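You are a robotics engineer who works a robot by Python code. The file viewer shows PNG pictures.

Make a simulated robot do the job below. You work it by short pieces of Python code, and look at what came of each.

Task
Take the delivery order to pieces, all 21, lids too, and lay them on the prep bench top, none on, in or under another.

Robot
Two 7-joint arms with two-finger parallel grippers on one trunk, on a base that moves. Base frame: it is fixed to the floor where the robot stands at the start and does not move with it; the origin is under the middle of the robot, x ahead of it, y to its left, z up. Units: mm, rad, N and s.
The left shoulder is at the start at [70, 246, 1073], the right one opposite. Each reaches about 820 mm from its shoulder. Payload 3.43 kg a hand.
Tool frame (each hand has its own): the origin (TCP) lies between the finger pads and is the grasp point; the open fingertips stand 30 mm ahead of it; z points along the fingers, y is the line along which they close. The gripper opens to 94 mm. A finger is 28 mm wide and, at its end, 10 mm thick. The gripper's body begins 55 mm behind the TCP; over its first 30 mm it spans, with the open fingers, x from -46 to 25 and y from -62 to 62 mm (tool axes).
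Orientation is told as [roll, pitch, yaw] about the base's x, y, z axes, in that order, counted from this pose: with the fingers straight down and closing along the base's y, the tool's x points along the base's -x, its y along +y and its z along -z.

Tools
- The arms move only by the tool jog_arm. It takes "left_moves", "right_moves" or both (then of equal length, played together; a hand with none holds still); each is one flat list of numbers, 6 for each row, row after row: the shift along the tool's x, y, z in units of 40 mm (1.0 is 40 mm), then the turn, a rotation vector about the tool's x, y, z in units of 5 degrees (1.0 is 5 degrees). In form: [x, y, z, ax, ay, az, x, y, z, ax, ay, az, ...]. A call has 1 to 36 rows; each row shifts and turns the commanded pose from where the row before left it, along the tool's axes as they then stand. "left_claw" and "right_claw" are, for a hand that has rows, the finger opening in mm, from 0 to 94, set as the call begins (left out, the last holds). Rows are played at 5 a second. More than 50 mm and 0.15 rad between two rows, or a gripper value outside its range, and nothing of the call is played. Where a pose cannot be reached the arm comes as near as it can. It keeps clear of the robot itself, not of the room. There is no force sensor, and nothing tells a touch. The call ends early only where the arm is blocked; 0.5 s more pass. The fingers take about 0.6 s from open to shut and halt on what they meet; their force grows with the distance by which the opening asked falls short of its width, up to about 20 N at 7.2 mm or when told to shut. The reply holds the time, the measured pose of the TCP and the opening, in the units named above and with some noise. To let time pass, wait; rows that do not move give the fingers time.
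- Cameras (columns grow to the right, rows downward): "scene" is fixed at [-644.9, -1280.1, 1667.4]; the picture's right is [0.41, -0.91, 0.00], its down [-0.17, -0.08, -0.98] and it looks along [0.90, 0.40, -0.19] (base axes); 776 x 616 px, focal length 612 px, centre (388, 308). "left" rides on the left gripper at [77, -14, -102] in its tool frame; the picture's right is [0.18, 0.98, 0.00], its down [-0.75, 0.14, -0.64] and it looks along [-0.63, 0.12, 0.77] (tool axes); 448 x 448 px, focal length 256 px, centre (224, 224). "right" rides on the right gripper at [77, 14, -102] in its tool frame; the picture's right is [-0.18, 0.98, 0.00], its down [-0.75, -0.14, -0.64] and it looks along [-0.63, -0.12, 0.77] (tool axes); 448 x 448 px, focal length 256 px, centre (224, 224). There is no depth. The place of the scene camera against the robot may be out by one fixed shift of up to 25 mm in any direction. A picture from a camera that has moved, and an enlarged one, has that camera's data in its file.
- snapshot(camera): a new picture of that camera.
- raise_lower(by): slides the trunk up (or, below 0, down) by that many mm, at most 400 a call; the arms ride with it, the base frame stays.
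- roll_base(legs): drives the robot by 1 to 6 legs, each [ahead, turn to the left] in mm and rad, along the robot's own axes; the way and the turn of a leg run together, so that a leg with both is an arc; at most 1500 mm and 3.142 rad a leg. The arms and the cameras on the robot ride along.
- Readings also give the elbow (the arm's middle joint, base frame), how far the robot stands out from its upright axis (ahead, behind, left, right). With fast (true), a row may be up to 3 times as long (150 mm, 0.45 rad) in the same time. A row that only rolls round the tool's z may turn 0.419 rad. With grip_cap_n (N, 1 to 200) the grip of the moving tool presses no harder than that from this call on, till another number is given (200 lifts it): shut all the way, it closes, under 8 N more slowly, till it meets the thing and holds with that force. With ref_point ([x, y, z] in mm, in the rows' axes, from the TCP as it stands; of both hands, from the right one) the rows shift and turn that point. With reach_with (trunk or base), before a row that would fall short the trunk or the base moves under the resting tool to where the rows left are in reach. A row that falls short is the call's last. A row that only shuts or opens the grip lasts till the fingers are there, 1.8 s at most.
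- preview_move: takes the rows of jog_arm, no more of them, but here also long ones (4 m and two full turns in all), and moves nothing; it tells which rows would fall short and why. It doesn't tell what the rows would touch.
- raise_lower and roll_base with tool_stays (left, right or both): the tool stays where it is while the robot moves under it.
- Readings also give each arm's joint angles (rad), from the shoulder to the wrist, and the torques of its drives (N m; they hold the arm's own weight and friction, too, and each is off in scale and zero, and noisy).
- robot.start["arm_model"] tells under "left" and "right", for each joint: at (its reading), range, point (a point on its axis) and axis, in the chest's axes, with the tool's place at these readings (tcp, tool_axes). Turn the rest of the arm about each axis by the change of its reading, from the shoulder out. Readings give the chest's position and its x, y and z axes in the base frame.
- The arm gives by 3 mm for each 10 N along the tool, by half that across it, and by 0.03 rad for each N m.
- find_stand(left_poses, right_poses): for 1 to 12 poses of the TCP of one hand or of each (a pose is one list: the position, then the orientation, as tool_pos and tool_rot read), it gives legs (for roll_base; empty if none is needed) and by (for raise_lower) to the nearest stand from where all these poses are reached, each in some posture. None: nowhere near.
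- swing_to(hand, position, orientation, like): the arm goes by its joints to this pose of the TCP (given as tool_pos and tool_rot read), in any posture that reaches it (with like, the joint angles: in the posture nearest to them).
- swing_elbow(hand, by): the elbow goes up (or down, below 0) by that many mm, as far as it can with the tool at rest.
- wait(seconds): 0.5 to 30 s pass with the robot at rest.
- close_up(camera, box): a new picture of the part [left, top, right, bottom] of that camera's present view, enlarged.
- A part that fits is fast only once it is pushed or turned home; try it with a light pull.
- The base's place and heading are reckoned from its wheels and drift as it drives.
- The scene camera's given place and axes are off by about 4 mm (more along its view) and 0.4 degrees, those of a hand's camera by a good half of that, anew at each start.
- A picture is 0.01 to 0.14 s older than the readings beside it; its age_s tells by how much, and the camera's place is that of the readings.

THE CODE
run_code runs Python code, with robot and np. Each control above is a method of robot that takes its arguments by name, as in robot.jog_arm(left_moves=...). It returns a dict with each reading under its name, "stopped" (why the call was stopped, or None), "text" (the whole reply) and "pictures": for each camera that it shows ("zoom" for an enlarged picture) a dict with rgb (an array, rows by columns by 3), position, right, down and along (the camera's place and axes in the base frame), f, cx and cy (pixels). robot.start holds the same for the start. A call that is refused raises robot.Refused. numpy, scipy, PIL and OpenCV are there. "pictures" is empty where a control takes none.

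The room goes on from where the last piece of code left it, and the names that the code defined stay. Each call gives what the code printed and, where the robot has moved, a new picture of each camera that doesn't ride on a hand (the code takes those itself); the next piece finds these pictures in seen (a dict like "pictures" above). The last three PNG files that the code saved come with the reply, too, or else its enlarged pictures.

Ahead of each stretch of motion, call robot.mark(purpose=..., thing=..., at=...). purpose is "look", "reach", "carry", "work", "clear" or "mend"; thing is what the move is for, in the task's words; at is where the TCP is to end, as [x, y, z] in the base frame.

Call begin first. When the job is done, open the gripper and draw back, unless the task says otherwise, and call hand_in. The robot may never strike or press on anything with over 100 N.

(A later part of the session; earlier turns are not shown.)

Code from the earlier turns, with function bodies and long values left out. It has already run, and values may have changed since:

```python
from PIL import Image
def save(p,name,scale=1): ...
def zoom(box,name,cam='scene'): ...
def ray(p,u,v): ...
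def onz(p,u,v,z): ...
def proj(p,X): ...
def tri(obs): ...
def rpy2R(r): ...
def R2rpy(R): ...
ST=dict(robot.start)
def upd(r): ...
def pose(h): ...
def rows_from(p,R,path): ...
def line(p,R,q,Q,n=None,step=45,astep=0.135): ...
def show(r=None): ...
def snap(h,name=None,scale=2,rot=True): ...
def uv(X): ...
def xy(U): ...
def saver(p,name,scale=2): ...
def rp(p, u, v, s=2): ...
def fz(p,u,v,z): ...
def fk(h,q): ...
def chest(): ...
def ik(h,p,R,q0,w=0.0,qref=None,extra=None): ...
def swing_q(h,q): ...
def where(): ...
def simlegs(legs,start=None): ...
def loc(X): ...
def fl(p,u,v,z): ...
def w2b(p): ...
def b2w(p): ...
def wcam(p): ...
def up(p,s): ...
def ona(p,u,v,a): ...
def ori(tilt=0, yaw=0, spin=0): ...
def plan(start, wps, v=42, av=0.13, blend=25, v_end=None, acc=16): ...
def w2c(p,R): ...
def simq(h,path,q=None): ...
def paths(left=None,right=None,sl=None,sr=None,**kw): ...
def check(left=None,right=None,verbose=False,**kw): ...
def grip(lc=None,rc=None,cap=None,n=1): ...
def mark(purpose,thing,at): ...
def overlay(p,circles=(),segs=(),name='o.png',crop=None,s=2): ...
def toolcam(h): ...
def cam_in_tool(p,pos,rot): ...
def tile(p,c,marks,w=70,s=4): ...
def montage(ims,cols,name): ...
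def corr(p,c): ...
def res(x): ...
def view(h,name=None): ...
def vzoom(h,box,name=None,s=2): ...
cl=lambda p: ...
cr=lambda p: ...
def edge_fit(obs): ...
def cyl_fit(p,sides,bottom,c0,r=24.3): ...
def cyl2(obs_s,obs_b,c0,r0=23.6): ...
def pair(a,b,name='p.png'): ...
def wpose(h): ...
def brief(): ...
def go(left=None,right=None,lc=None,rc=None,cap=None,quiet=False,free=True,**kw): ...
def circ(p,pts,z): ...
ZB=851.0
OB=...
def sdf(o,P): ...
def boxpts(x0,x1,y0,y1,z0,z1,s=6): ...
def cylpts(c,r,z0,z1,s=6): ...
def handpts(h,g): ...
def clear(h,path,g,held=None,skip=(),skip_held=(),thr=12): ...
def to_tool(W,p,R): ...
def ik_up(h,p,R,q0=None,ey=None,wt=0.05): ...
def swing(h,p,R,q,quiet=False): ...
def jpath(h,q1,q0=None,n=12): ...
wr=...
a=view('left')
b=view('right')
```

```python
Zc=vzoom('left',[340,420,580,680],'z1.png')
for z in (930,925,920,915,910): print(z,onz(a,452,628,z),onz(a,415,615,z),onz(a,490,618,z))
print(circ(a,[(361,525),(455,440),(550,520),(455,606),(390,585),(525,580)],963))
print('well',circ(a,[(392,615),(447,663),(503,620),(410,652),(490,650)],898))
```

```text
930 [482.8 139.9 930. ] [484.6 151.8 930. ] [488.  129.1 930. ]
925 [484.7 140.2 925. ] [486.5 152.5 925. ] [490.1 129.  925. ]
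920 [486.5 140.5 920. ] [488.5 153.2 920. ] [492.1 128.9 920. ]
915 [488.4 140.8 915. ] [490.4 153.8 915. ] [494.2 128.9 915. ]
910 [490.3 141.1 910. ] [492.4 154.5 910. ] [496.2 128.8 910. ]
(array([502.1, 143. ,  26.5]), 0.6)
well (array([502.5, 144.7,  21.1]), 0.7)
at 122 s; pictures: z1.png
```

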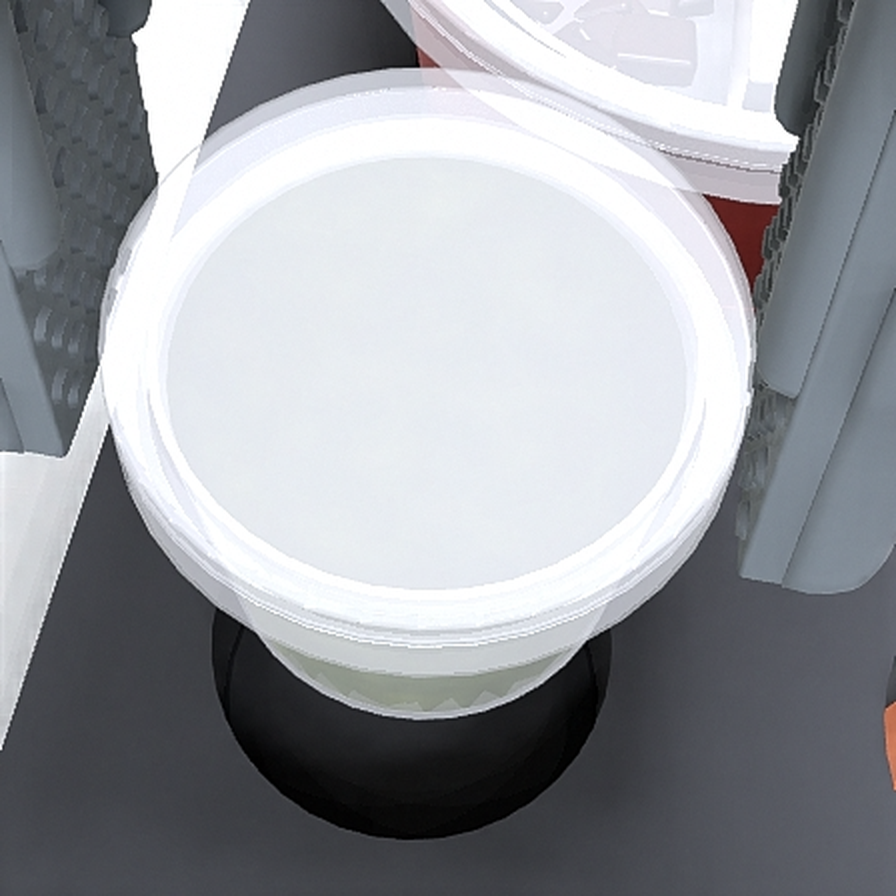

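```python
def ikfam(h,p,R,seeds=None):
    out=[]
    sg=1 if h=='left' else -1
    for ey in (200,280,360,440,500):
        for q0 in seeds or ([2.2,0.3,0.4,2.0,-0.5,1.4,-0.4],):
            q,e=ik(h,*w2c(p,R),q0,extra=lambda q,pts:[0.03*(pts[3][1]-sg*ey)])
            print('  ',ey,np.round(q,2).tolist(),round(e,1),(fk(h,q)[2][3]+[0,0,1193]).round())
for p_,R_ in (([345,-280,867],ori(88,10)),([345,-420,867],ori(88,0)),([450,-30,1030],ori(88,45))):
    print(p_);ikfam('right',p_,R_)
```

```text
[345, -280, 867]
   200 [1.55, 0.51, -0.04, 2.2, -2.08, 2.84, -1.68] 0.3 [ 321. -388. 1158.]
   280 [1.55, 0.51, -0.04, 2.2, -2.08, 2.84, -1.68] 0.2 [ 321. -389. 1158.]
   360 [1.55, 0.51, -0.04, 2.2, -2.08, 2.84, -1.68] 0.0 [ 321. -389. 1158.]
   440 [1.55, 0.75, 0.05, 2.2, -1.92, 2.42, -1.47] 0.0 [ 282. -443. 1158.]
   500 [1.46, 1.09, 0.24, 2.2, -1.88, 1.97, -1.33] 0.0 [ 206. -500. 1150.]
[345, -420, 867]
   200 [1.62, 0.61, -0.31, 2.06, -1.98, 2.84, -1.34] 0.3 [ 302. -420. 1175.]
   280 [1.62, 0.61, -0.31, 2.06, -1.98, 2.84, -1.34] 0.2 [ 302. -421. 1175.]
   360 [1.62, 0.62, -0.31, 2.06, -1.98, 2.84, -1.34] 0.1 [ 302. -421. 1175.]
   440 [1.66, 0.72, -0.28, 2.06, -1.91, 2.63, -1.23] 0.0 [ 283. -444. 1183.]
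   500 [1.79, 1.06, -0.22, 2.06, -1.85, 2.16, -1.07] 0.0 [ 210. -501. 1195.]
[450, -30, 1030]
   200 [2.33, -0.13, 0.24, 2.34, -1.09, 1.81, -0.65] 0.0 [ 296. -201. 1370.]
   280 [2.25, 0.15, 0.32, 2.34, -1.13, 1.62, -0.78] 0.0 [ 311. -280. 1352.]
   360 [2.13, 0.45, 0.45, 2.34, -1.14, 1.39, -0.92] 0.0 [ 311. -359. 1311.]
   440 [1.85, 0.79, 0.72, 2.34, -1.11, 1.07, -1.11] 0.0 [ 286. -437. 1233.]
   500 [1.34, 1.01, 1.24, 2.34, -0.99, 0.78, -1.35] 0.0 [ 241. -476. 1142.]
at 122 s; pictures: none, as the robot has not moved
```

```python
OB.pop('cup_L');OB.pop('clid_L')
MC=np.array([425,95.]);RA=ori(0,-15);RB=ori(90,72)
Bg=np.r_[MC,1005]-RB[:,2]*18;Bpre=Bg-RB[:,2]*62
wl=[([490,135,1025],ori(0,-4)),(np.r_[MC,1051.5],RA)]
wr=[(Bpre,RB)]
check(wl,wr,verbose=True);P=paths(wl,wr)
cupheld=cylpts((0,0),27,21,60)
clear('left',P['left'],52,cupheld,thr=20);clear('right',P['right'],66,thr=25)
```

```text
left 13 rows; err 0.0 elbow out 202 q end [2.81, -0.12, 0.39, 2.0, 0.22, -0.92, 0.41]
    [2.52, -0.14, 0.19, 1.77, 0.22, -0.86, 0.46] 0.0 [260.7 199.5 214.7]
    [2.53, -0.14, 0.2, 1.77, 0.23, -0.87, 0.46] 0.0 [256.7 200.1 218.3]
    [2.56, -0.14, 0.21, 1.78, 0.23, -0.89, 0.46] 0.0 [251.6 200.8 222.8]
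    [2.59, -0.13, 0.22, 1.8, 0.23, -0.9, 0.45] 0.0 [245.4 201.5 227.8]
    [2.62, -0.13, 0.24, 1.82, 0.23, -0.92, 0.45] 0.0 [238.  202.  233.4]
    [2.65, -0.13, 0.26, 1.85, 0.23, -0.92, 0.44] 0.0 [229.5 201.9 239.3]
    [2.69, -0.13, 0.28, 1.88, 0.22, -0.92, 0.43] 0.0 [220.8 201.3 244.8]
    [2.72, -0.13, 0.31, 1.91, 0.22, -0.92, 0.43] 0.0 [212.6 200.7 249.6]
    [2.75, -0.13, 0.33, 1.94, 0.22, -0.92, 0.42] 0.0 [205.4 200.3 253.5]
    [2.77, -0.12, 0.35, 1.96, 0.22, -0.92, 0.42] 0.0 [199.4 200.1 256.6]
    [2.79, -0.12, 0.37, 1.98, 0.22, -0.92, 0.42] 0.0 [194.5 200.  259. ]
    [2.8, -0.12, 0.38, 1.99, 0.22, -0.92, 0.41] 0.0 [190.7 200.  260.8]
    [2.81, -0.12, 0.39, 2.0, 0.22, -0.92, 0.41] 0.0 [188. 200. 262.]
right 13 rows; err 0.0 elbow out 395 q end [1.89, 0.59, 0.6, 2.19, -1.67, 0.98, -0.56]
    [2.49, 0.4, 0.67, 2.23, -0.79, -0.7, 0.15] 0.0 [ 253.9 -340.8  204.7]
    [2.49, 0.44, 0.65, 2.26, -0.88, -0.58, 0.13] 0.0 [ 252.2 -353.   200.2]
    [2.48, 0.48, 0.62, 2.3, -0.98, -0.43, 0.11] 0.0 [ 250.8 -364.8  194.8]
    [2.48, 0.5, 0.58, 2.32, -1.09, -0.26, 0.09] 0.0 [ 250.2 -370.8  191.6]
    [2.49, 0.47, 0.52, 2.35, -1.17, -0.04, 0.04] 0.0 [ 250.3 -365.4  194.8]
    [2.48, 0.44, 0.46, 2.36, -1.18, 0.18, -0.09] 0.0 [ 254.5 -358.3  195.1]
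    [2.43, 0.46, 0.44, 2.36, -1.2, 0.34, -0.22] 0.0 [ 263.6 -362.3  183.6]
    [2.35, 0.49, 0.45, 2.35, -1.25, 0.48, -0.33] 0.0 [ 274.6 -372.5  163.9]
    [2.25, 0.54, 0.47, 2.33, -1.32, 0.6, -0.41] 0.0 [ 285.4 -383.3  139.5]
    [2.14, 0.57, 0.5, 2.3, -1.42, 0.71, -0.47] 0.0 [ 295.5 -391.3  112.9]
    [2.02, 0.59, 0.54, 2.26, -1.53, 0.83, -0.52] 0.0 [ 304.6 -395.2   86.2]
    [1.93, 0.6, 0.58, 2.22, -1.62, 0.93, -0.55] 0.0 [ 311.1 -395.3   65.4]
    [1.89, 0.59, 0.6, 2.19, -1.67, 0.98, -0.56] 0.0 [ 314.3 -394.5   54.3]
every row is in reach
left close: {'held-tub_red': (17.8, 0), 'held-lid_red': (12.8, 0)}
right close: {}
at 122 s; pictures: scene
```

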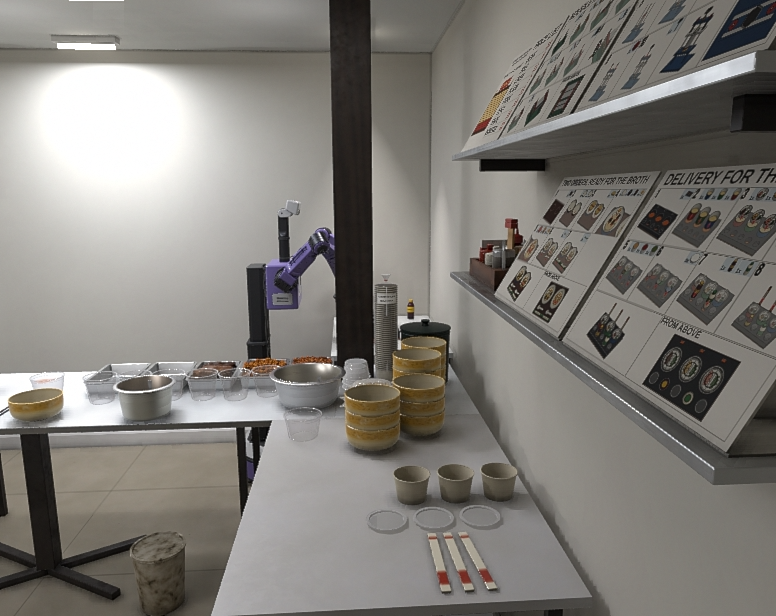

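```python
mark('reach','the left sauce cup (to hold it)',Bg)
go(wl,wr,rc=66)
a=view('left');b=view('right');pair(a,b)
```

```text
left [ 425.4   94.7 1051. ] off [ 0.4 -0.3 -0.5] tilt 0.1 gap 52.1 elbow [ 189.  201. 1454.] q [2.81, -0.12, 0.39, 2.0, 0.22, -0.93, 0.41]
right [ 399.2   17.8 1004.6] off [-1.  -1.1 -0.4] tilt 90.2 gap 65.9 elbow [ 319. -380. 1260.] q [1.93, 0.53, 0.55, 2.19, -1.65, 1.06, -0.58]
t 124.9 stopped None out [485.0, 272.0, 309.0, 454.0] chest z 1192.6
at 125 s; pictures: scene, p.png
```

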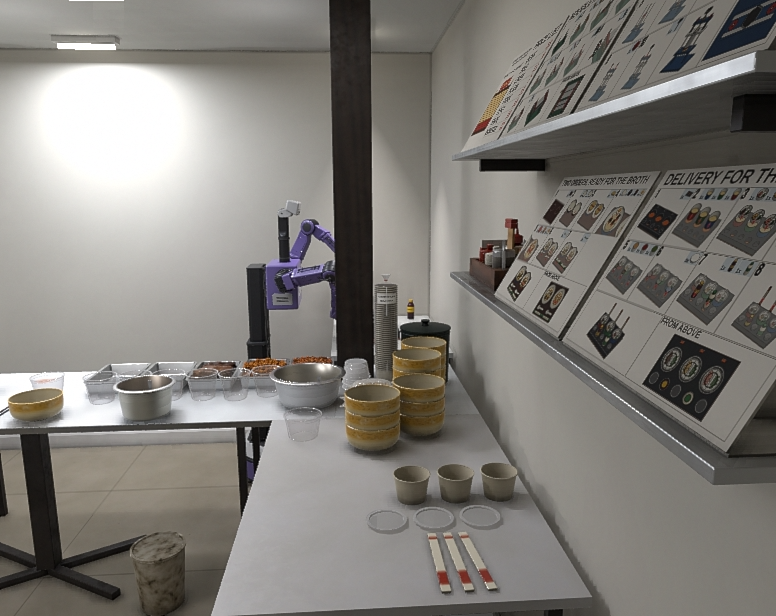

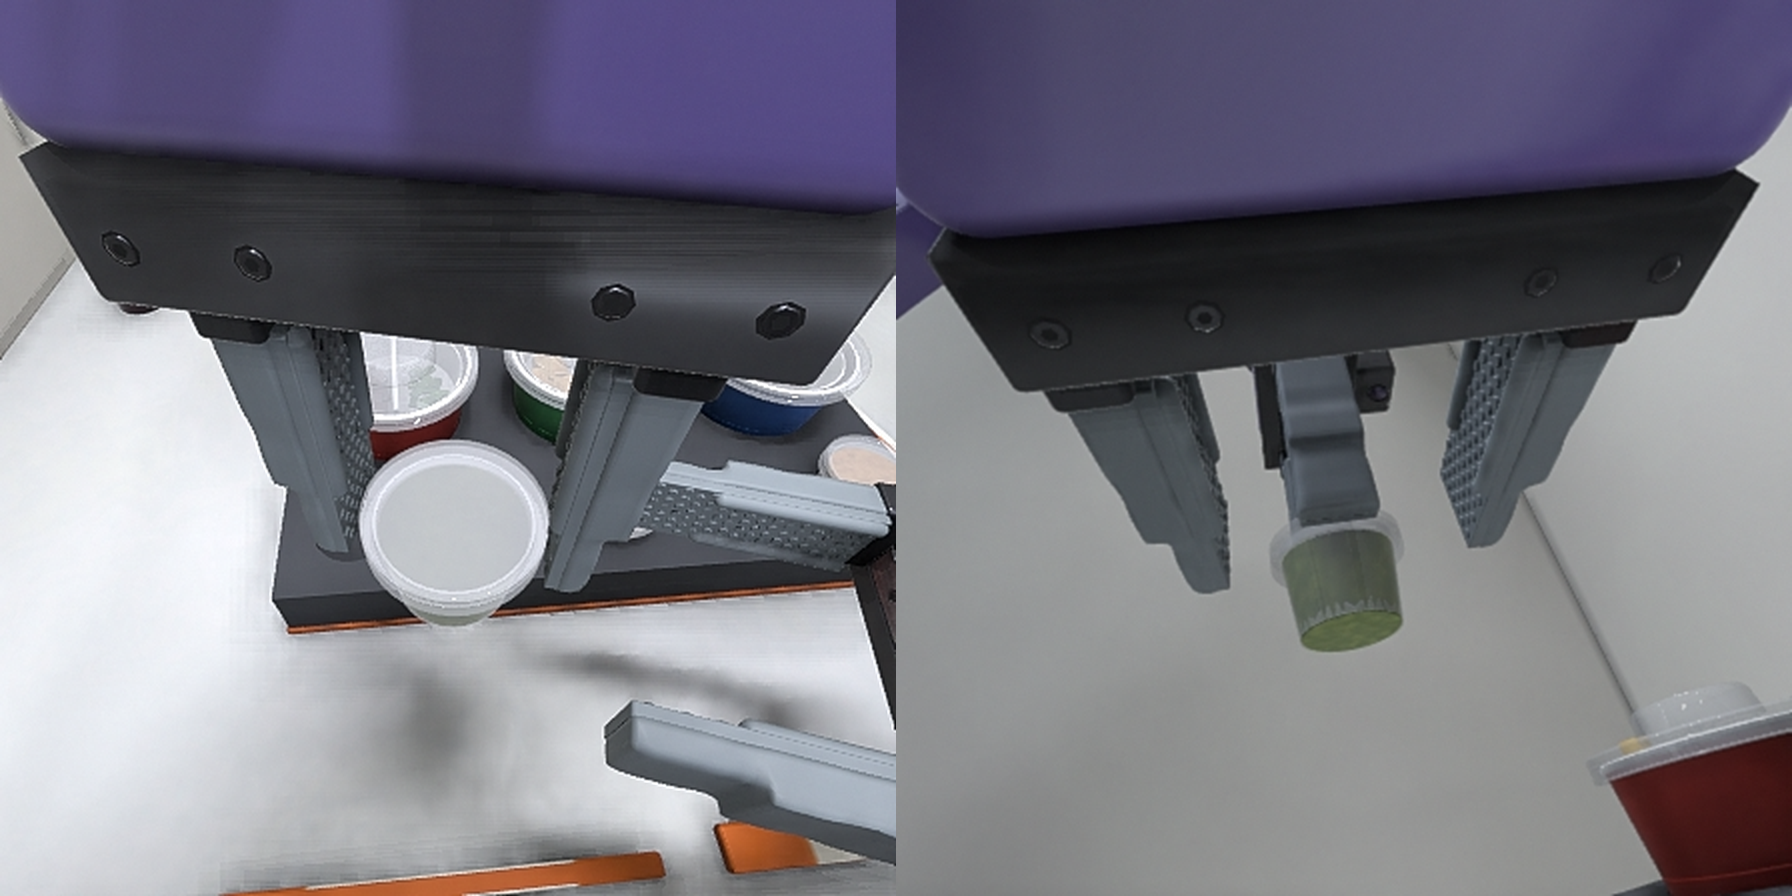

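```python
Zc=vzoom('right',[350,480,540,670])
overlay(Zc,[(425,95,1021.5,26.8),(425,95,1030,26.8,(255,255,0)),(425,95,992,19,(255,0,0))],s=1,name='z1.png')
```

```text
at 125 s; pictures: z1.png
```

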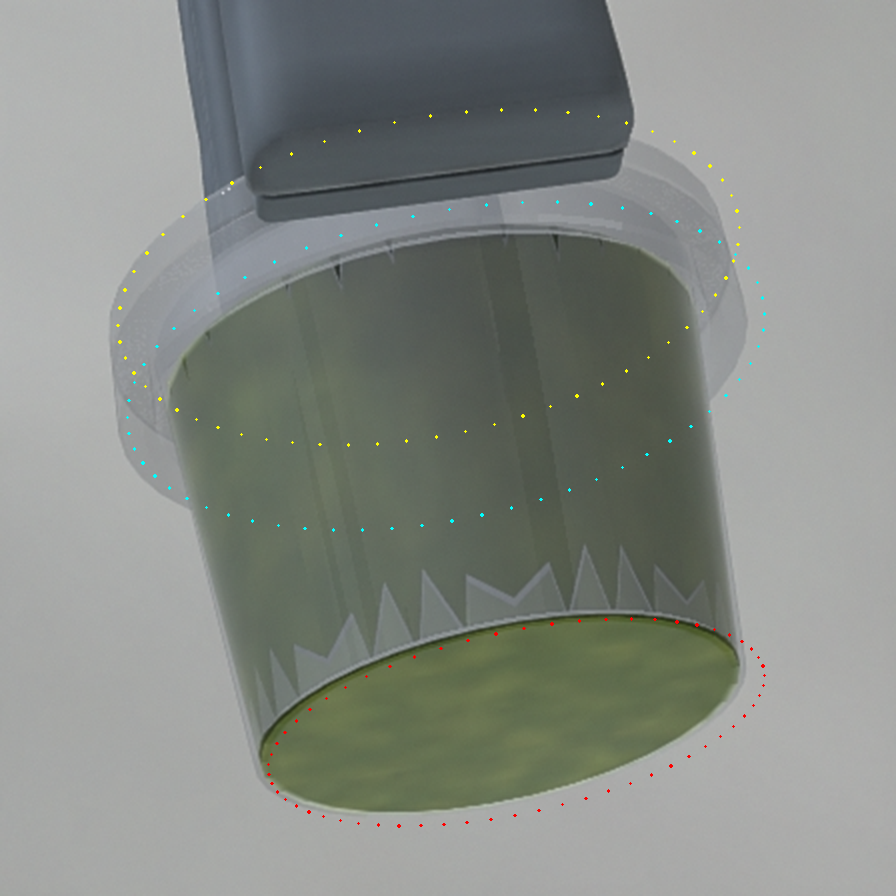

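```python
Bg=np.r_[MC+[-1,0.3],1004]-RB[:,2]*20
go(None,[(Bg,RB,20)],quiet=True)
grip(rc=0)
a0=view('left');b0=view('right')
t0=(np.array(ST['left_joint torques']),np.array(ST['right_joint torques']))
mark('work','the left sauce cup lid (pull it off)',np.r_[MC,1070])
p,R=wpose('left')
go([(p+[0,0,16],R,4)],v_end=4,free=False)
a=view('left');b=view('right')
Image.fromarray(np.vstack([np.hstack([a0['rgb'][300:],b0['rgb'][300:]]),np.hstack([a['rgb'][300:],b['rgb'][300:]])])).save('p.png')
```

```text
gaps 52.1 42.9 None
left [ 425.5   96.  1067.2] off [ 0.4  1.1 -0.1] tilt 0.0 gap 52.1 elbow [ 177.  206. 1461.] q [2.84, -0.11, 0.39, 1.99, 0.23, -0.98, 0.42]
right [ 417.4   77.5 1004.4] off [-0.3  1.  -0.2] tilt 90.2 gap 42.8 elbow [ 341. -330. 1251.] q [1.87, 0.36, 0.67, 2.06, -1.48, 1.04, -0.6]
t 128.5 stopped None out [486.0, 272.0, 309.0, 402.0] chest z 1192.6
at 129 s; pictures: scene, p.png
```

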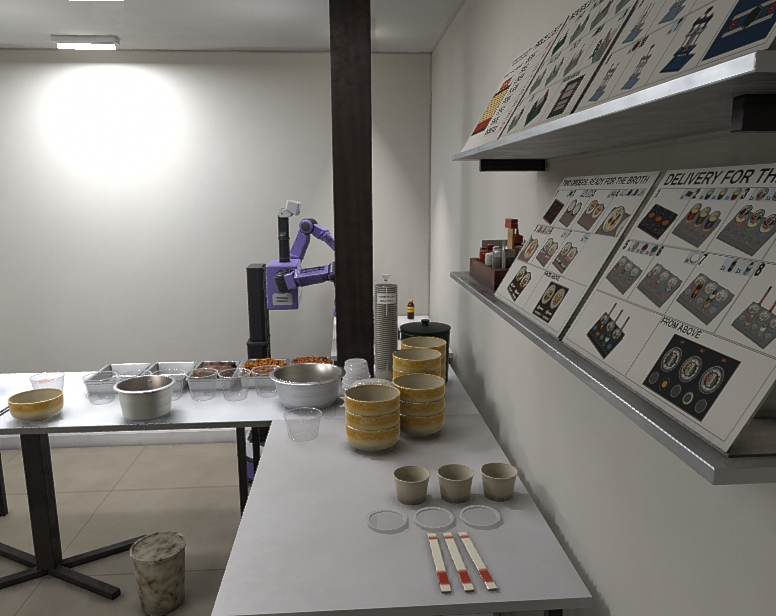

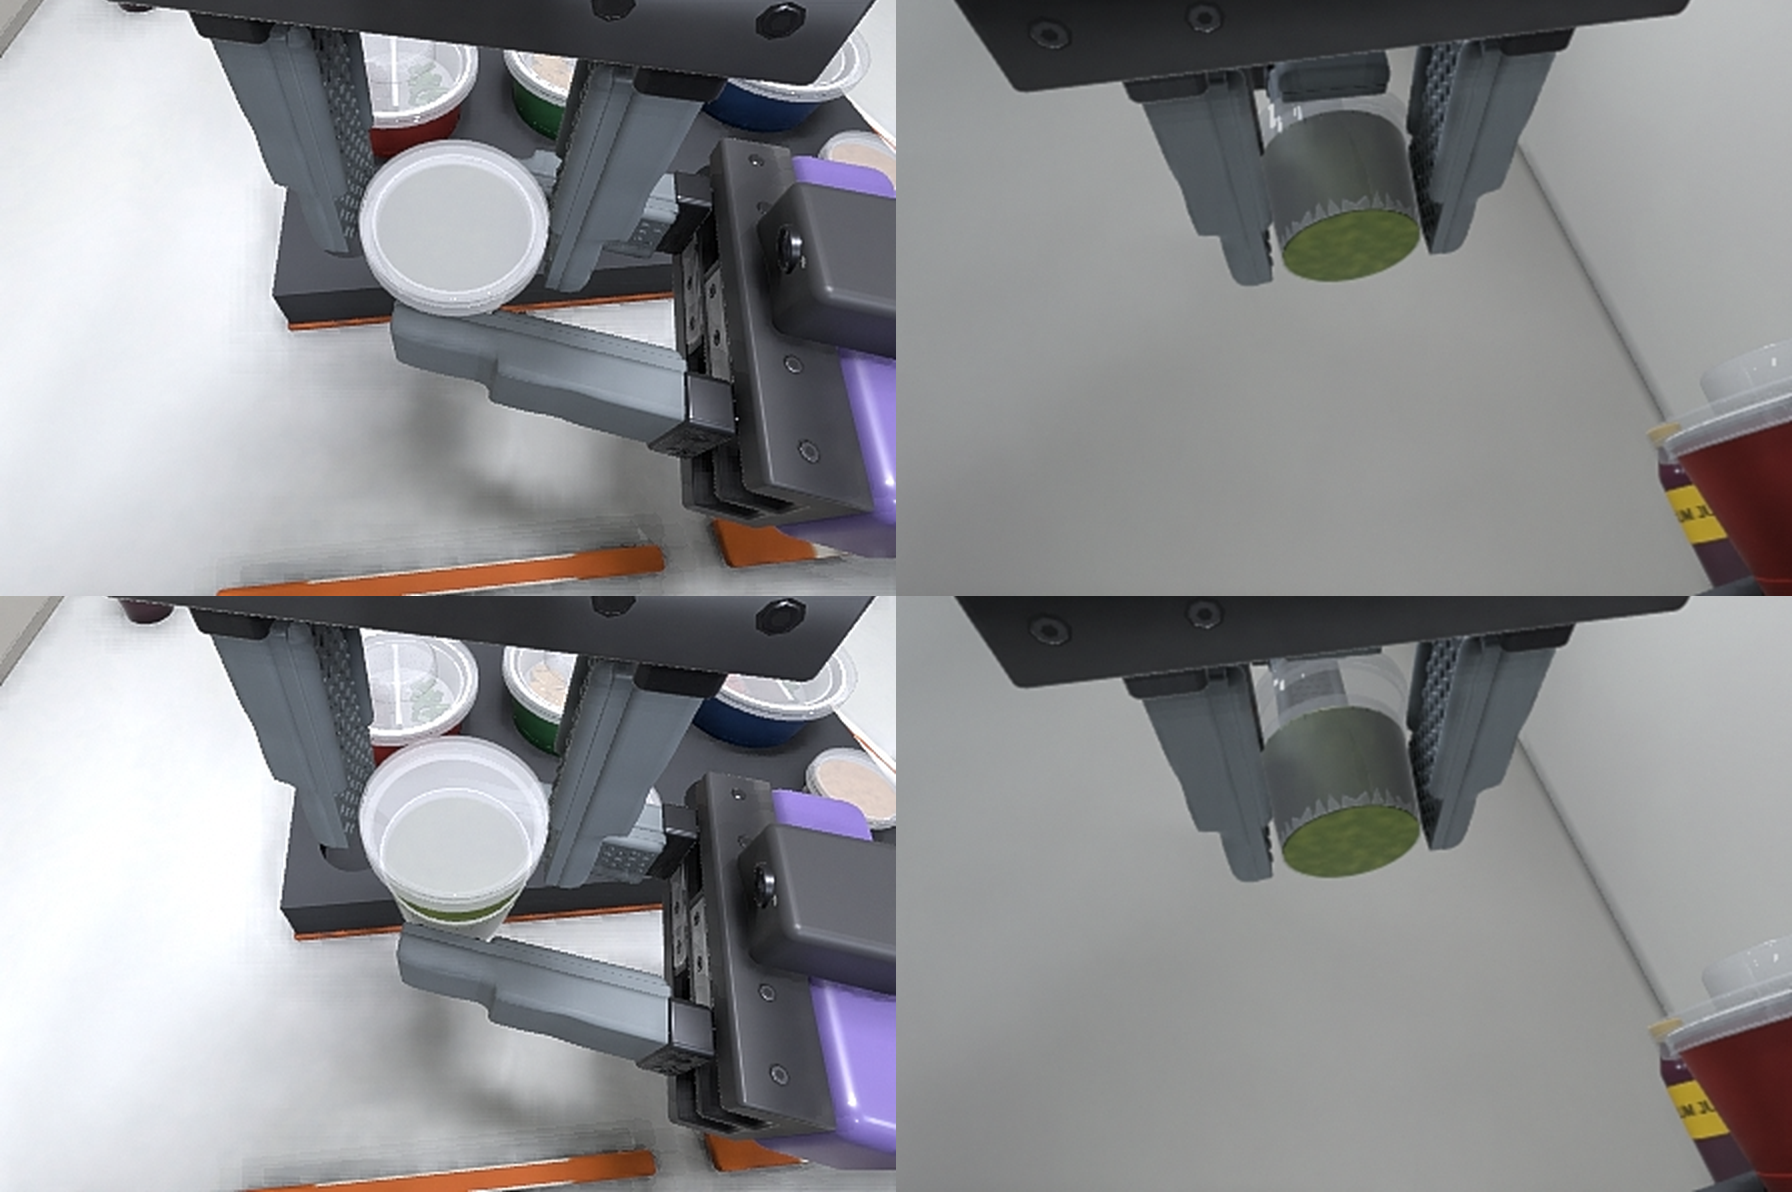

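```python
from scipy.spatial import cKDTree
def hh(Pl,Pr,gl,gr,heldl=None,heldr=None):
    n=max(len(Pl or []),len(Pr or []));Pl=Pl or [wpose('left')]*n;Pr=Pr or [wpose('right')]*n
    A_=handpts('left',gl);B_=handpts('right',gr)
    if heldl is not None:A_['held']=heldl
    if heldr is not None:B_['held']=heldr
    res={}
    for i,((p,R),(q,Q)) in enumerate(zip(Pl,Pr)):
        for kb,Bp in B_.items():
            T=cKDTree(Bp@Q.T+q)
            for ka,Ap in A_.items():
                d=T.query(Ap@R.T+p)[0].min()
                if d<res.get((ka,kb),(1e9,))[0]:res[(ka,kb)]=(d,i)
    print('hands:',{f'{a}-{b}':(round(float(d)),i) for (a,b),(d,i) in res.items() if d<30})
wl=[([422,120,1072],RA),([410,245,1045],ori(0,-8)),([410,248,881.5],ori(0,0),35)]
P=paths(wl,blend=35)['left'];check(wl,blend=35);clear('left',P,52,cylpts((0,0),27,21,30));hh(P,None,52,43)
mark('carry','the left sauce cup lid',[410,248,881.5])
go(wl,blend=35,v_end=5)
mark('clear','the left sauce cup lid',[410,248,960])
grip(lc=66)
OB['clid_L']=('cyl',410,248,27.5,ZB,860)
a=view('left','l.png')
```

```text
left 10 rows; err 0.0 elbow out 268 q end [2.39, 0.03, 0.01, 2.12, -0.03, -0.32, 0.18]
every row is in reach
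left close: {'fingers-bench': (0.5, 9), 'held-bench': (0.5, 9)}
hands: {'fingers-fingers': (18, 1)}
left [411.2 248.7 884. ] off [1.2 0.7 2.5] tilt 0.3 gap 52.1 elbow [ 291.  258. 1385.] q [2.4, 0.04, 0.01, 2.11, -0.03, -0.34, 0.17]
right [ 417.5   77.5 1004.5] off [-0.2  1.  -0.1] tilt 90.3 gap 42.8 elbow [ 341. -330. 1251.] q [1.87, 0.36, 0.67, 2.06, -1.48, 1.04, -0.6]
t 131.1 stopped None out [459.0, 272.0, 309.0, 402.0] chest z 1192.6
gaps 66.2 42.8 None
at 132 s; pictures: scene, l.png
```

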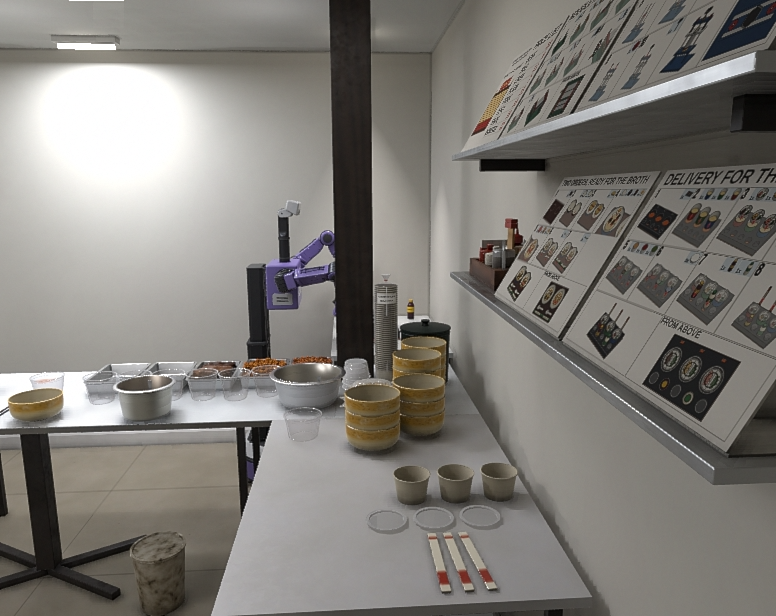

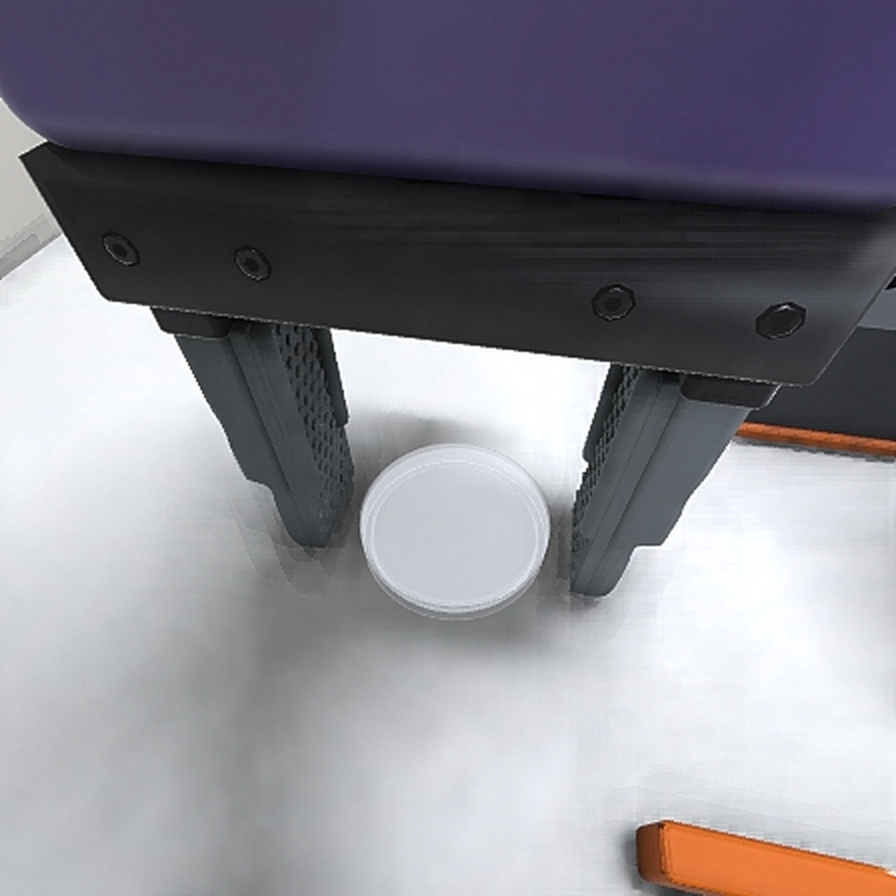

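```python
RA=ori(0,-18);cc=wpose('right')[0]+RB[:,2]*20;print(cc)
wl=[([410,245,1040],ori(0,-5)),([cc[0]-4,cc[1]+45,1085],RA),([cc[0],cc[1],1082],RA),([cc[0],cc[1],1070],RA,20)]
P=paths(wl,blend=25)['left'];check(wl,blend=25);hh(P,None,66,43,None,to_tool(cylpts(cc,24.5,992,1029),*wpose('right')))
mark('reach','the left sauce cup',[cc[0],cc[1],1044])
go(wl,blend=25,v_end=14)
a=view('left','l.png');Zc=vzoom('left',[340,440,580,720],'z1.png')
```

```text
[ 423.9   95.5 1004.6]
left 10 rows; err 0.0 elbow out 265 q end [2.85, -0.1, 0.4, 1.99, 0.23, -0.99, 0.39]
every row is in reach
hands: {'fingers-fingers': (21, 9), 'fingers-body': (28, 9), 'fingers-held': (14, 9)}
left [ 422.5   93.8 1069.7] off [-1.3 -1.7 -0.3] tilt 0.1 gap 66.2 elbow [ 179.  208. 1459.] q [2.85, -0.1, 0.4, 2.0, 0.23, -0.98, 0.39]
right [ 417.5   77.7 1004.5] off [-0.2  1.2 -0.1] tilt 90.3 gap 42.8 elbow [ 341. -330. 1251.] q [1.87, 0.36, 0.67, 2.06, -1.48, 1.04, -0.6]
t 134.2 stopped None out [482.0, 272.0, 309.0, 402.0] chest z 1192.6
at 134 s; pictures: scene, l.png, z1.png
```

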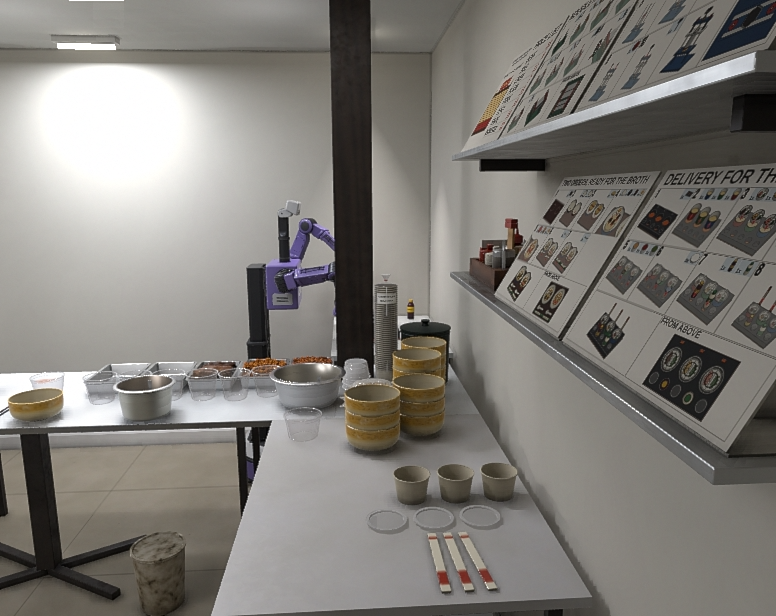

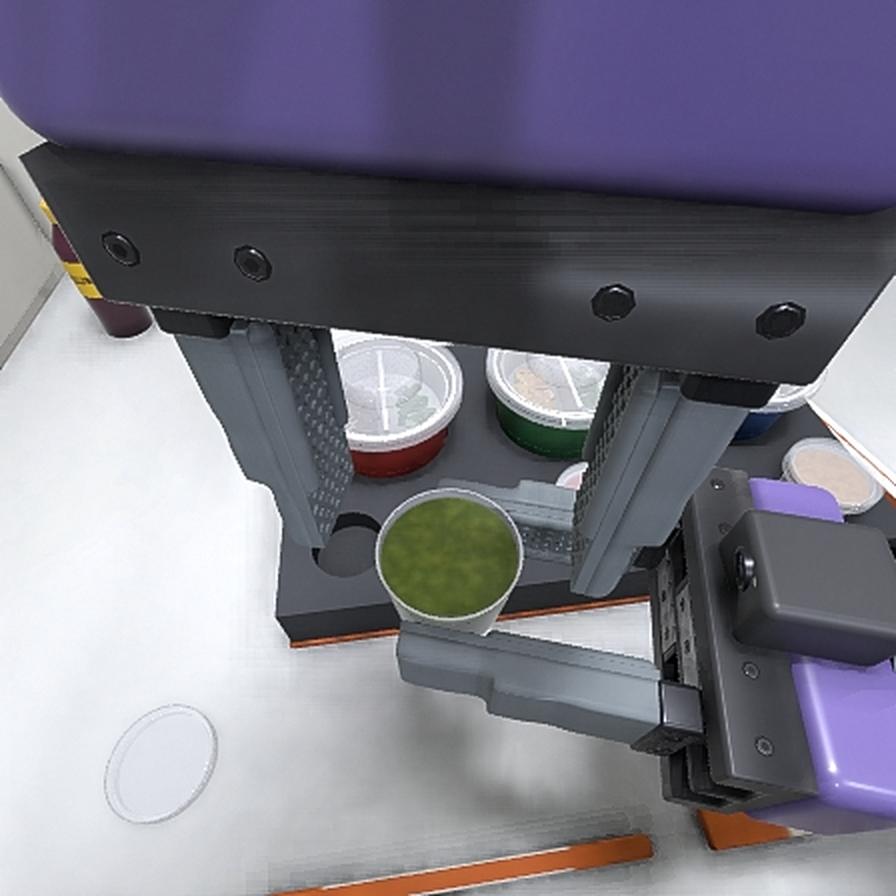

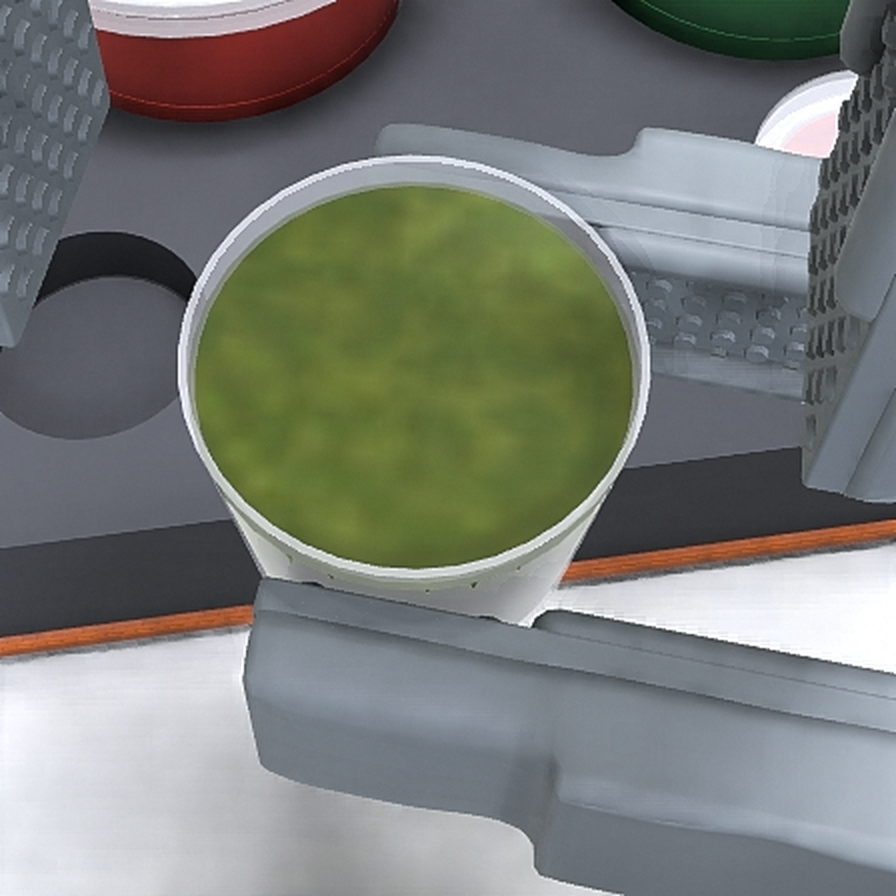

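```python
c3,e=circ(Zc,[(178,360),(415,155),(651,355),(415,578),(250,525),(580,520),(250,215),(590,220)],1028.3);print(c3,e)
go([([c3[0],c3[1],1044],RA,15)],quiet=True)
grip(lc=0);grip(rc=66)
a=view('left','l.png')
p,R=wpose('left');s_=RB[:,2]
cupheld=cylpts((0,0),23,15,52)
wl=[(p+s_*45+[0,0,8],RA,25),([385,290,1030],ori(0,-5)),([355,330,960],ori(0,0)),([355,330,903],ori(0,0),22)]
pr,Rr=wpose('right')
wr=[(pr-s_*40+[0,0,5],Rr,25),([450,-30,1040],ori(45,50)),([504,-5.2,1005],ori(0,15))]
check(wl,wr,blend=25,verbose=False);P=paths(wl,wr,blend=25)
clear('left',P['left'],46,cupheld);clear('right',P['right'],68,thr=20);hh(P['left'],P['right'],46,66,cupheld)
```

```text
[422.7  94.7  22.6] 0.3
gaps 44.6 42.8 None
gaps 44.6 65.8 None
left 18 rows; err 0.0 elbow out 313 q end [2.56, 0.21, -0.22, 2.3, -0.16, -0.27, -0.01]
right 18 rows; err 0.0 elbow out 365 q end [2.42, -0.25, 0.46, 1.51, 0.11, -1.04, 0.62]
every row is in reach
left close: {'held-bench': (0.0, 17)}
right close: {}
hands: {'fingers-fingers': (18, 0), 'held-fingers': (14, 0)}
at 137 s; pictures: scene, l.png
```

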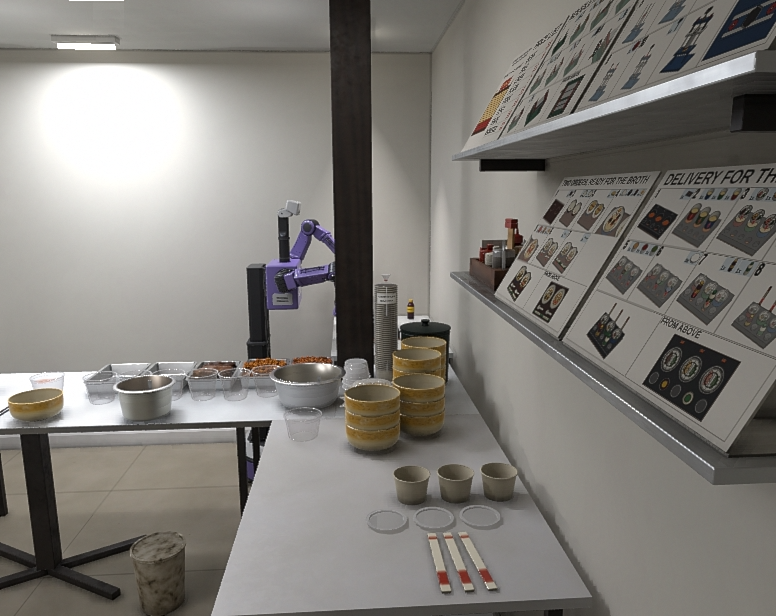

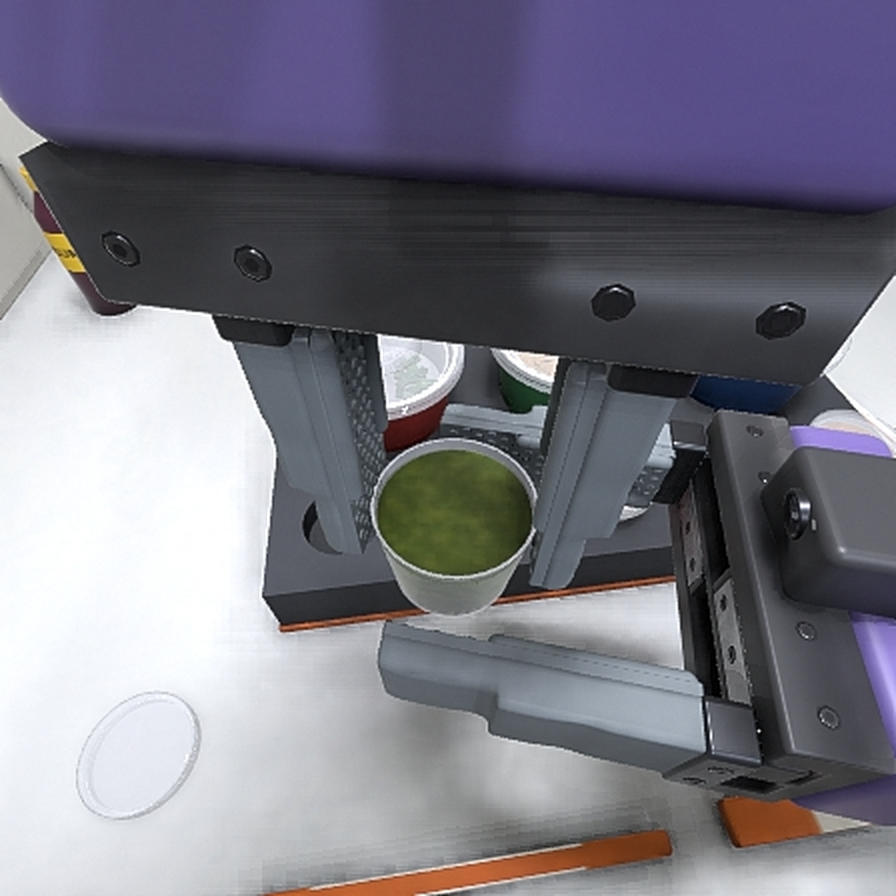

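```python
wl[2]=([362,330,960],ori(0,0));wl[3]=([362,330,902],ori(0,0),22)
mark('carry','the left sauce cup',[362,330,902])
go(wl,wr,blend=25,v_end=5,rc=70)
mark('clear','the left sauce cup',[362,330,980])
grip(lc=66)
OB['cup_L']=('cyl',362,330,23,ZB,888)
a=view('left');b=view('right');pair(a,b)
```

```text
left [361.7 331.1 903.2] off [-0.3  1.1  1.2] tilt 0.1 gap 44.6 elbow [ 253.  315. 1410.] q [2.54, 0.22, -0.21, 2.27, -0.15, -0.29, -0.01]
right [ 504.8   -4.5 1005.6] off [0.8 0.7 0.6] tilt 0.0 gap 69.7 elbow [ 277. -169. 1379.] q [2.4, -0.22, 0.48, 1.51, 0.06, -1.04, 0.66]
t 140.9 stopped None out [564.0, 272.0, 378.0, 311.0] chest z 1193.3
gaps 66.4 69.7 None
at 142 s; pictures: scene, p.png
```

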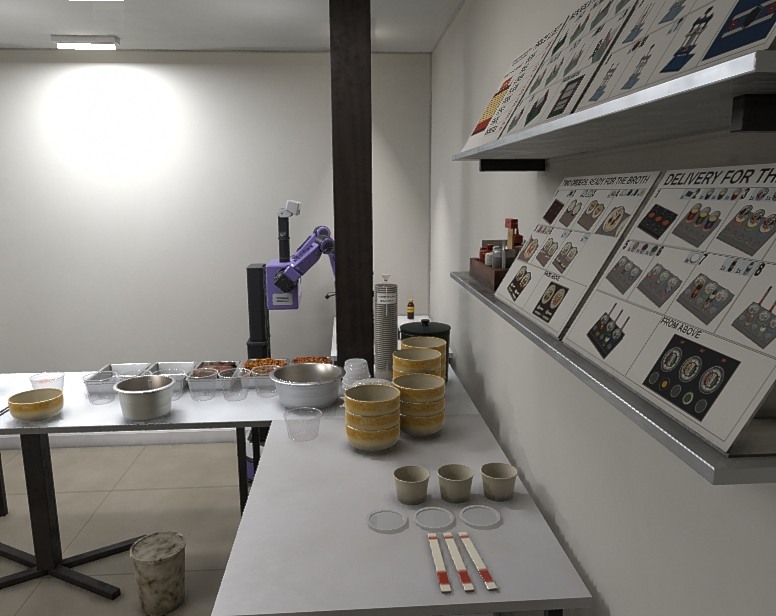

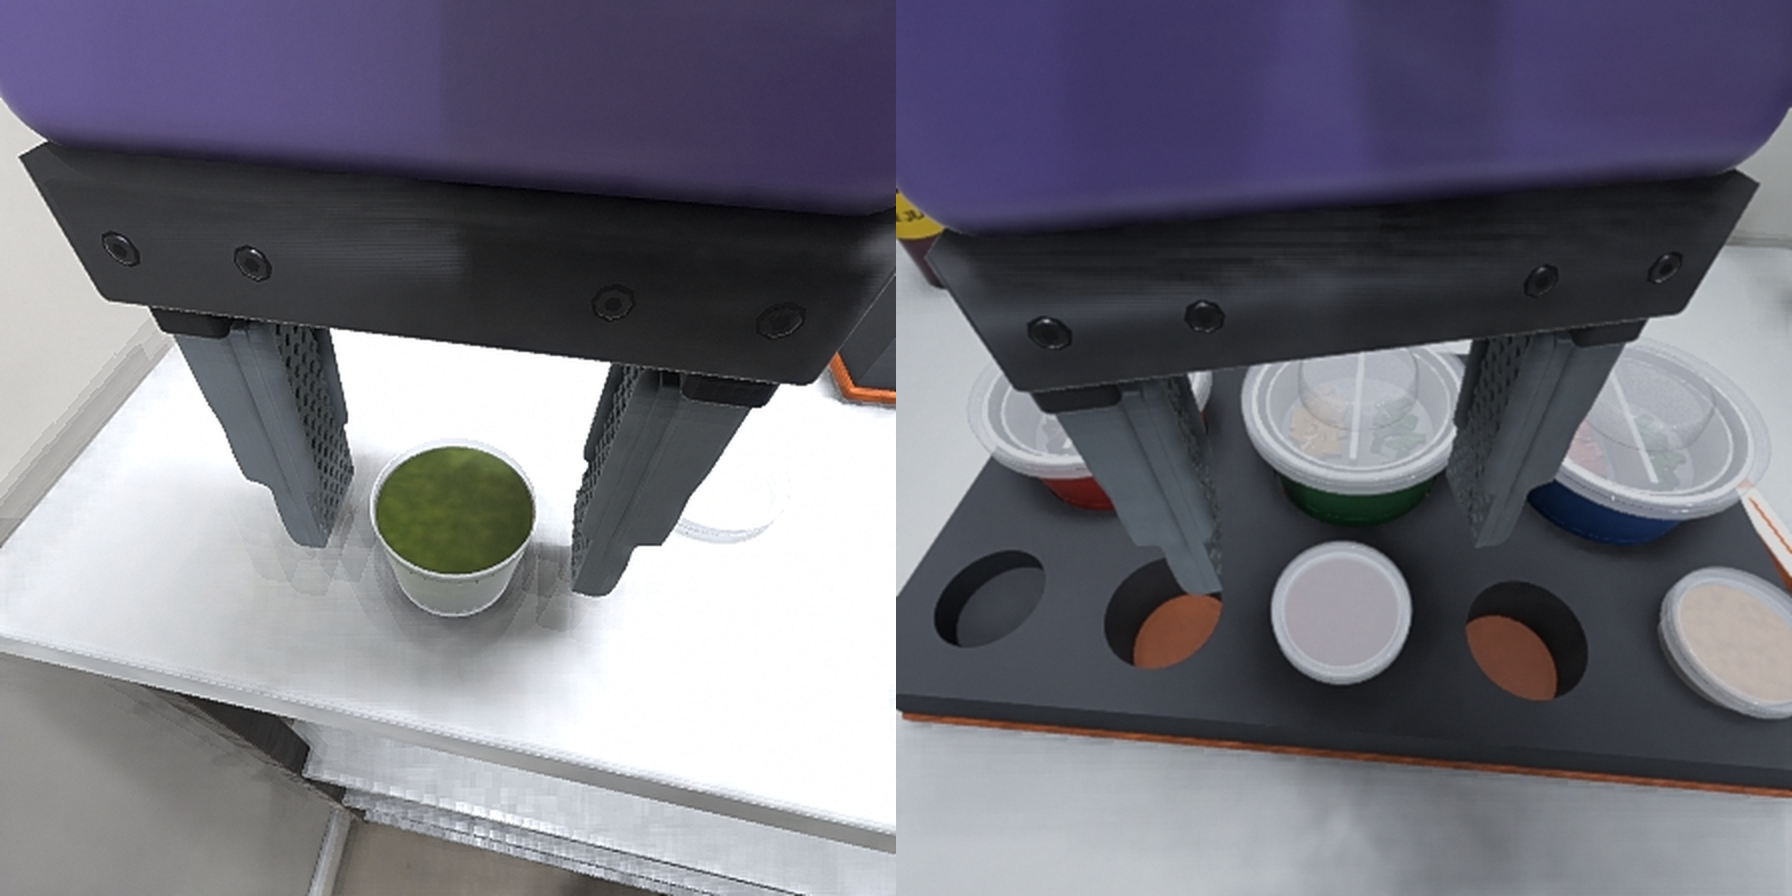

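```python
c3,e=circ(b,[(u-896,v) for u,v in[(1271,612),(1340,541),(1412,610),(1340,685),(1290,660),(1390,562)]],919);print(c3,e)
mark('reach','the middle sauce cup lid',[c3[0],c3[1],941.5])
go([([362,328,975],ori(3,-5),25)],[([c3[0],c3[1],941.3],ori(0,15),20)],v_end=6)
grip(rc=0)
OB.pop('cup_M');OB.pop('clid_M')
MC=np.array([425,-70.]);RA=ori(0,25);RB=ori(90,-65)
Bg=np.r_[MC,1004]-RB[:,2]*20;Bpre=Bg-RB[:,2]*60
wr=[([c3[0],c3[1],990],ori(0,15),20),([480,-40,1040],ori(0,18)),(np.r_[MC,1051.3],RA)]
wl=[([380,170,1010],ori(45,-45)),(Bpre,RB)]
cupheld=cylpts((0,0),27,21,60)
check(wl,wr,verbose=False);P=paths(wl,wr)
for x in simq('left',P['left'])[::2]: print(np.round(x[0],2).tolist(),x[2])
clear('right',P['right'],52,cupheld,thr=15);clear('left',P['left'],66,thr=25);hh(P['left'],P['right'],66,52,None,cupheld)
```

```text
[504.3  -3.5  27.5] 0.9
left [362.6 328.7 973.8] off [ 0.6  0.7 -1.2] tilt 3.3 gap 66.4 elbow [ 183.  314. 1452.] q [2.83, 0.21, -0.24, 2.36, -0.14, -0.45, -0.04]
right [506.2  -2.2 939.8] off [ 1.9  1.3 -1.5] tilt 0.1 gap 69.7 elbow [ 302. -161. 1348.] q [2.25, -0.25, 0.46, 1.48, -0.06, -0.92, 0.67]
t 143.0 stopped None out [566.0, 272.0, 378.0, 312.0] chest z 1193.1
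gaps 66.4 51.1 None
left 16 rows; err 32.6 elbow out 432 q end [1.91, 0.62, 0.54, 2.29, -1.54, 1.09, -0.77]
right 16 rows; err 0.0 elbow out 242 q end [2.69, 0.04, 0.55, 1.96, -0.09, -0.98, 0.55]
left hand would fall short: row 4, 5, 6, 7, 9 (row 4: joint 1, 4 at its end (1 is at the shoulder); short by 7.0 mm and 0.035 rad; another posture of the arm reaches the last pose; with reach_with the robot looks for a place from which the rows are in reach)
[2.86, 0.22, -0.23, 2.39, -0.17, -0.41, -0.07] [174.9 317.2 262.1]
[2.94, 0.3, -0.19, 2.49, -0.27, -0.23, -0.19] [153.3 337.9 263.4]
[2.94, 0.45, -0.13, 2.49, -0.46, -0.12, -0.24] [151.6 374.5 248.3]
[2.88, 0.58, -0.06, 2.49, -0.72, 0.01, -0.26] [159.7 406.9 225.5]
[2.76, 0.67, 0.02, 2.49, -0.96, 0.23, -0.33] [181.9 425.1 200.5]
[2.52, 0.71, 0.14, 2.49, -1.11, 0.58, -0.52] [224.2 431.1 163.6]
[2.24, 0.72, 0.32, 2.47, -1.26, 0.85, -0.72] [262.5 430.  117.5]
[1.97, 0.65, 0.5, 2.33, -1.49, 1.05, -0.76] [300.9 409.5  68.4]
right close: {'fingers-carrier': (15.0, 0), 'fingers-lid_green': (14.6, 0), 'held-carrier': (-15.0, 0), 'held-tub_green': (12.3, 0), 'held-lid_green': (7.5, 2)}
left close: {'camera-stickL': (23.0, 15)}
hands: {'fingers-fingers': (24, 15)}
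at 144 s; pictures: scene
```

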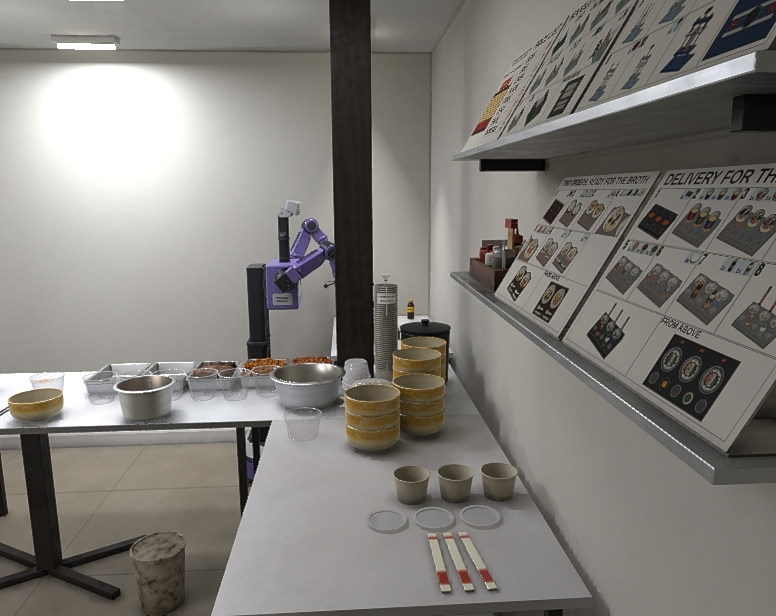

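```python
MC=np.array([440,-70.])
Bg=np.r_[MC,1004]-RB[:,2]*20;Bpre=Bg-RB[:,2]*60
wr=[([c3[0],c3[1],990],ori(0,15),20),([482,-35,1040],ori(0,18)),(np.r_[MC,1051.3],RA)]
q,e=ik_up('left',Bpre,RB,q0=[2.25,0.15,0.3,2.3,-1.4,1.5,-0.6],ey=285);print(np.round(q,2).tolist(),e,fk('left',q)[2][3])
J=jpath('left',q);print([x[0].round().tolist() for x in J]);clear('left',J,66,thr=30)
hh(J,[(np.r_[MC,1051.3],RA)]*len(J),66,52,None,cupheld)
```

```text
[2.13, 0.16, 0.3, 2.24, -1.53, 1.56, -0.7] 0.00043161674865770615 [328.4 285.  127.8]
[[386.0, 319.0, 962.0], [409.0, 303.0, 953.0], [429.0, 280.0, 945.0], [445.0, 252.0, 940.0], [456.0, 220.0, 936.0], [462.0, 184.0, 936.0], [462.0, 148.0, 940.0], [458.0, 111.0, 946.0], [448.0, 77.0, 957.0], [436.0, 47.0, 970.0], [421.0, 22.0, 986.0], [406.0, 3.0, 1004.0]]
left close: {'fingers-carrier': (12.1, 5), 'fingers-lid_red': (25.1, 7), 'camera-stickL': (18.5, 10)}
hands: {'fingers-fingers': (24, 11)}
at 144 s; pictures: none, as the robot has not moved
```

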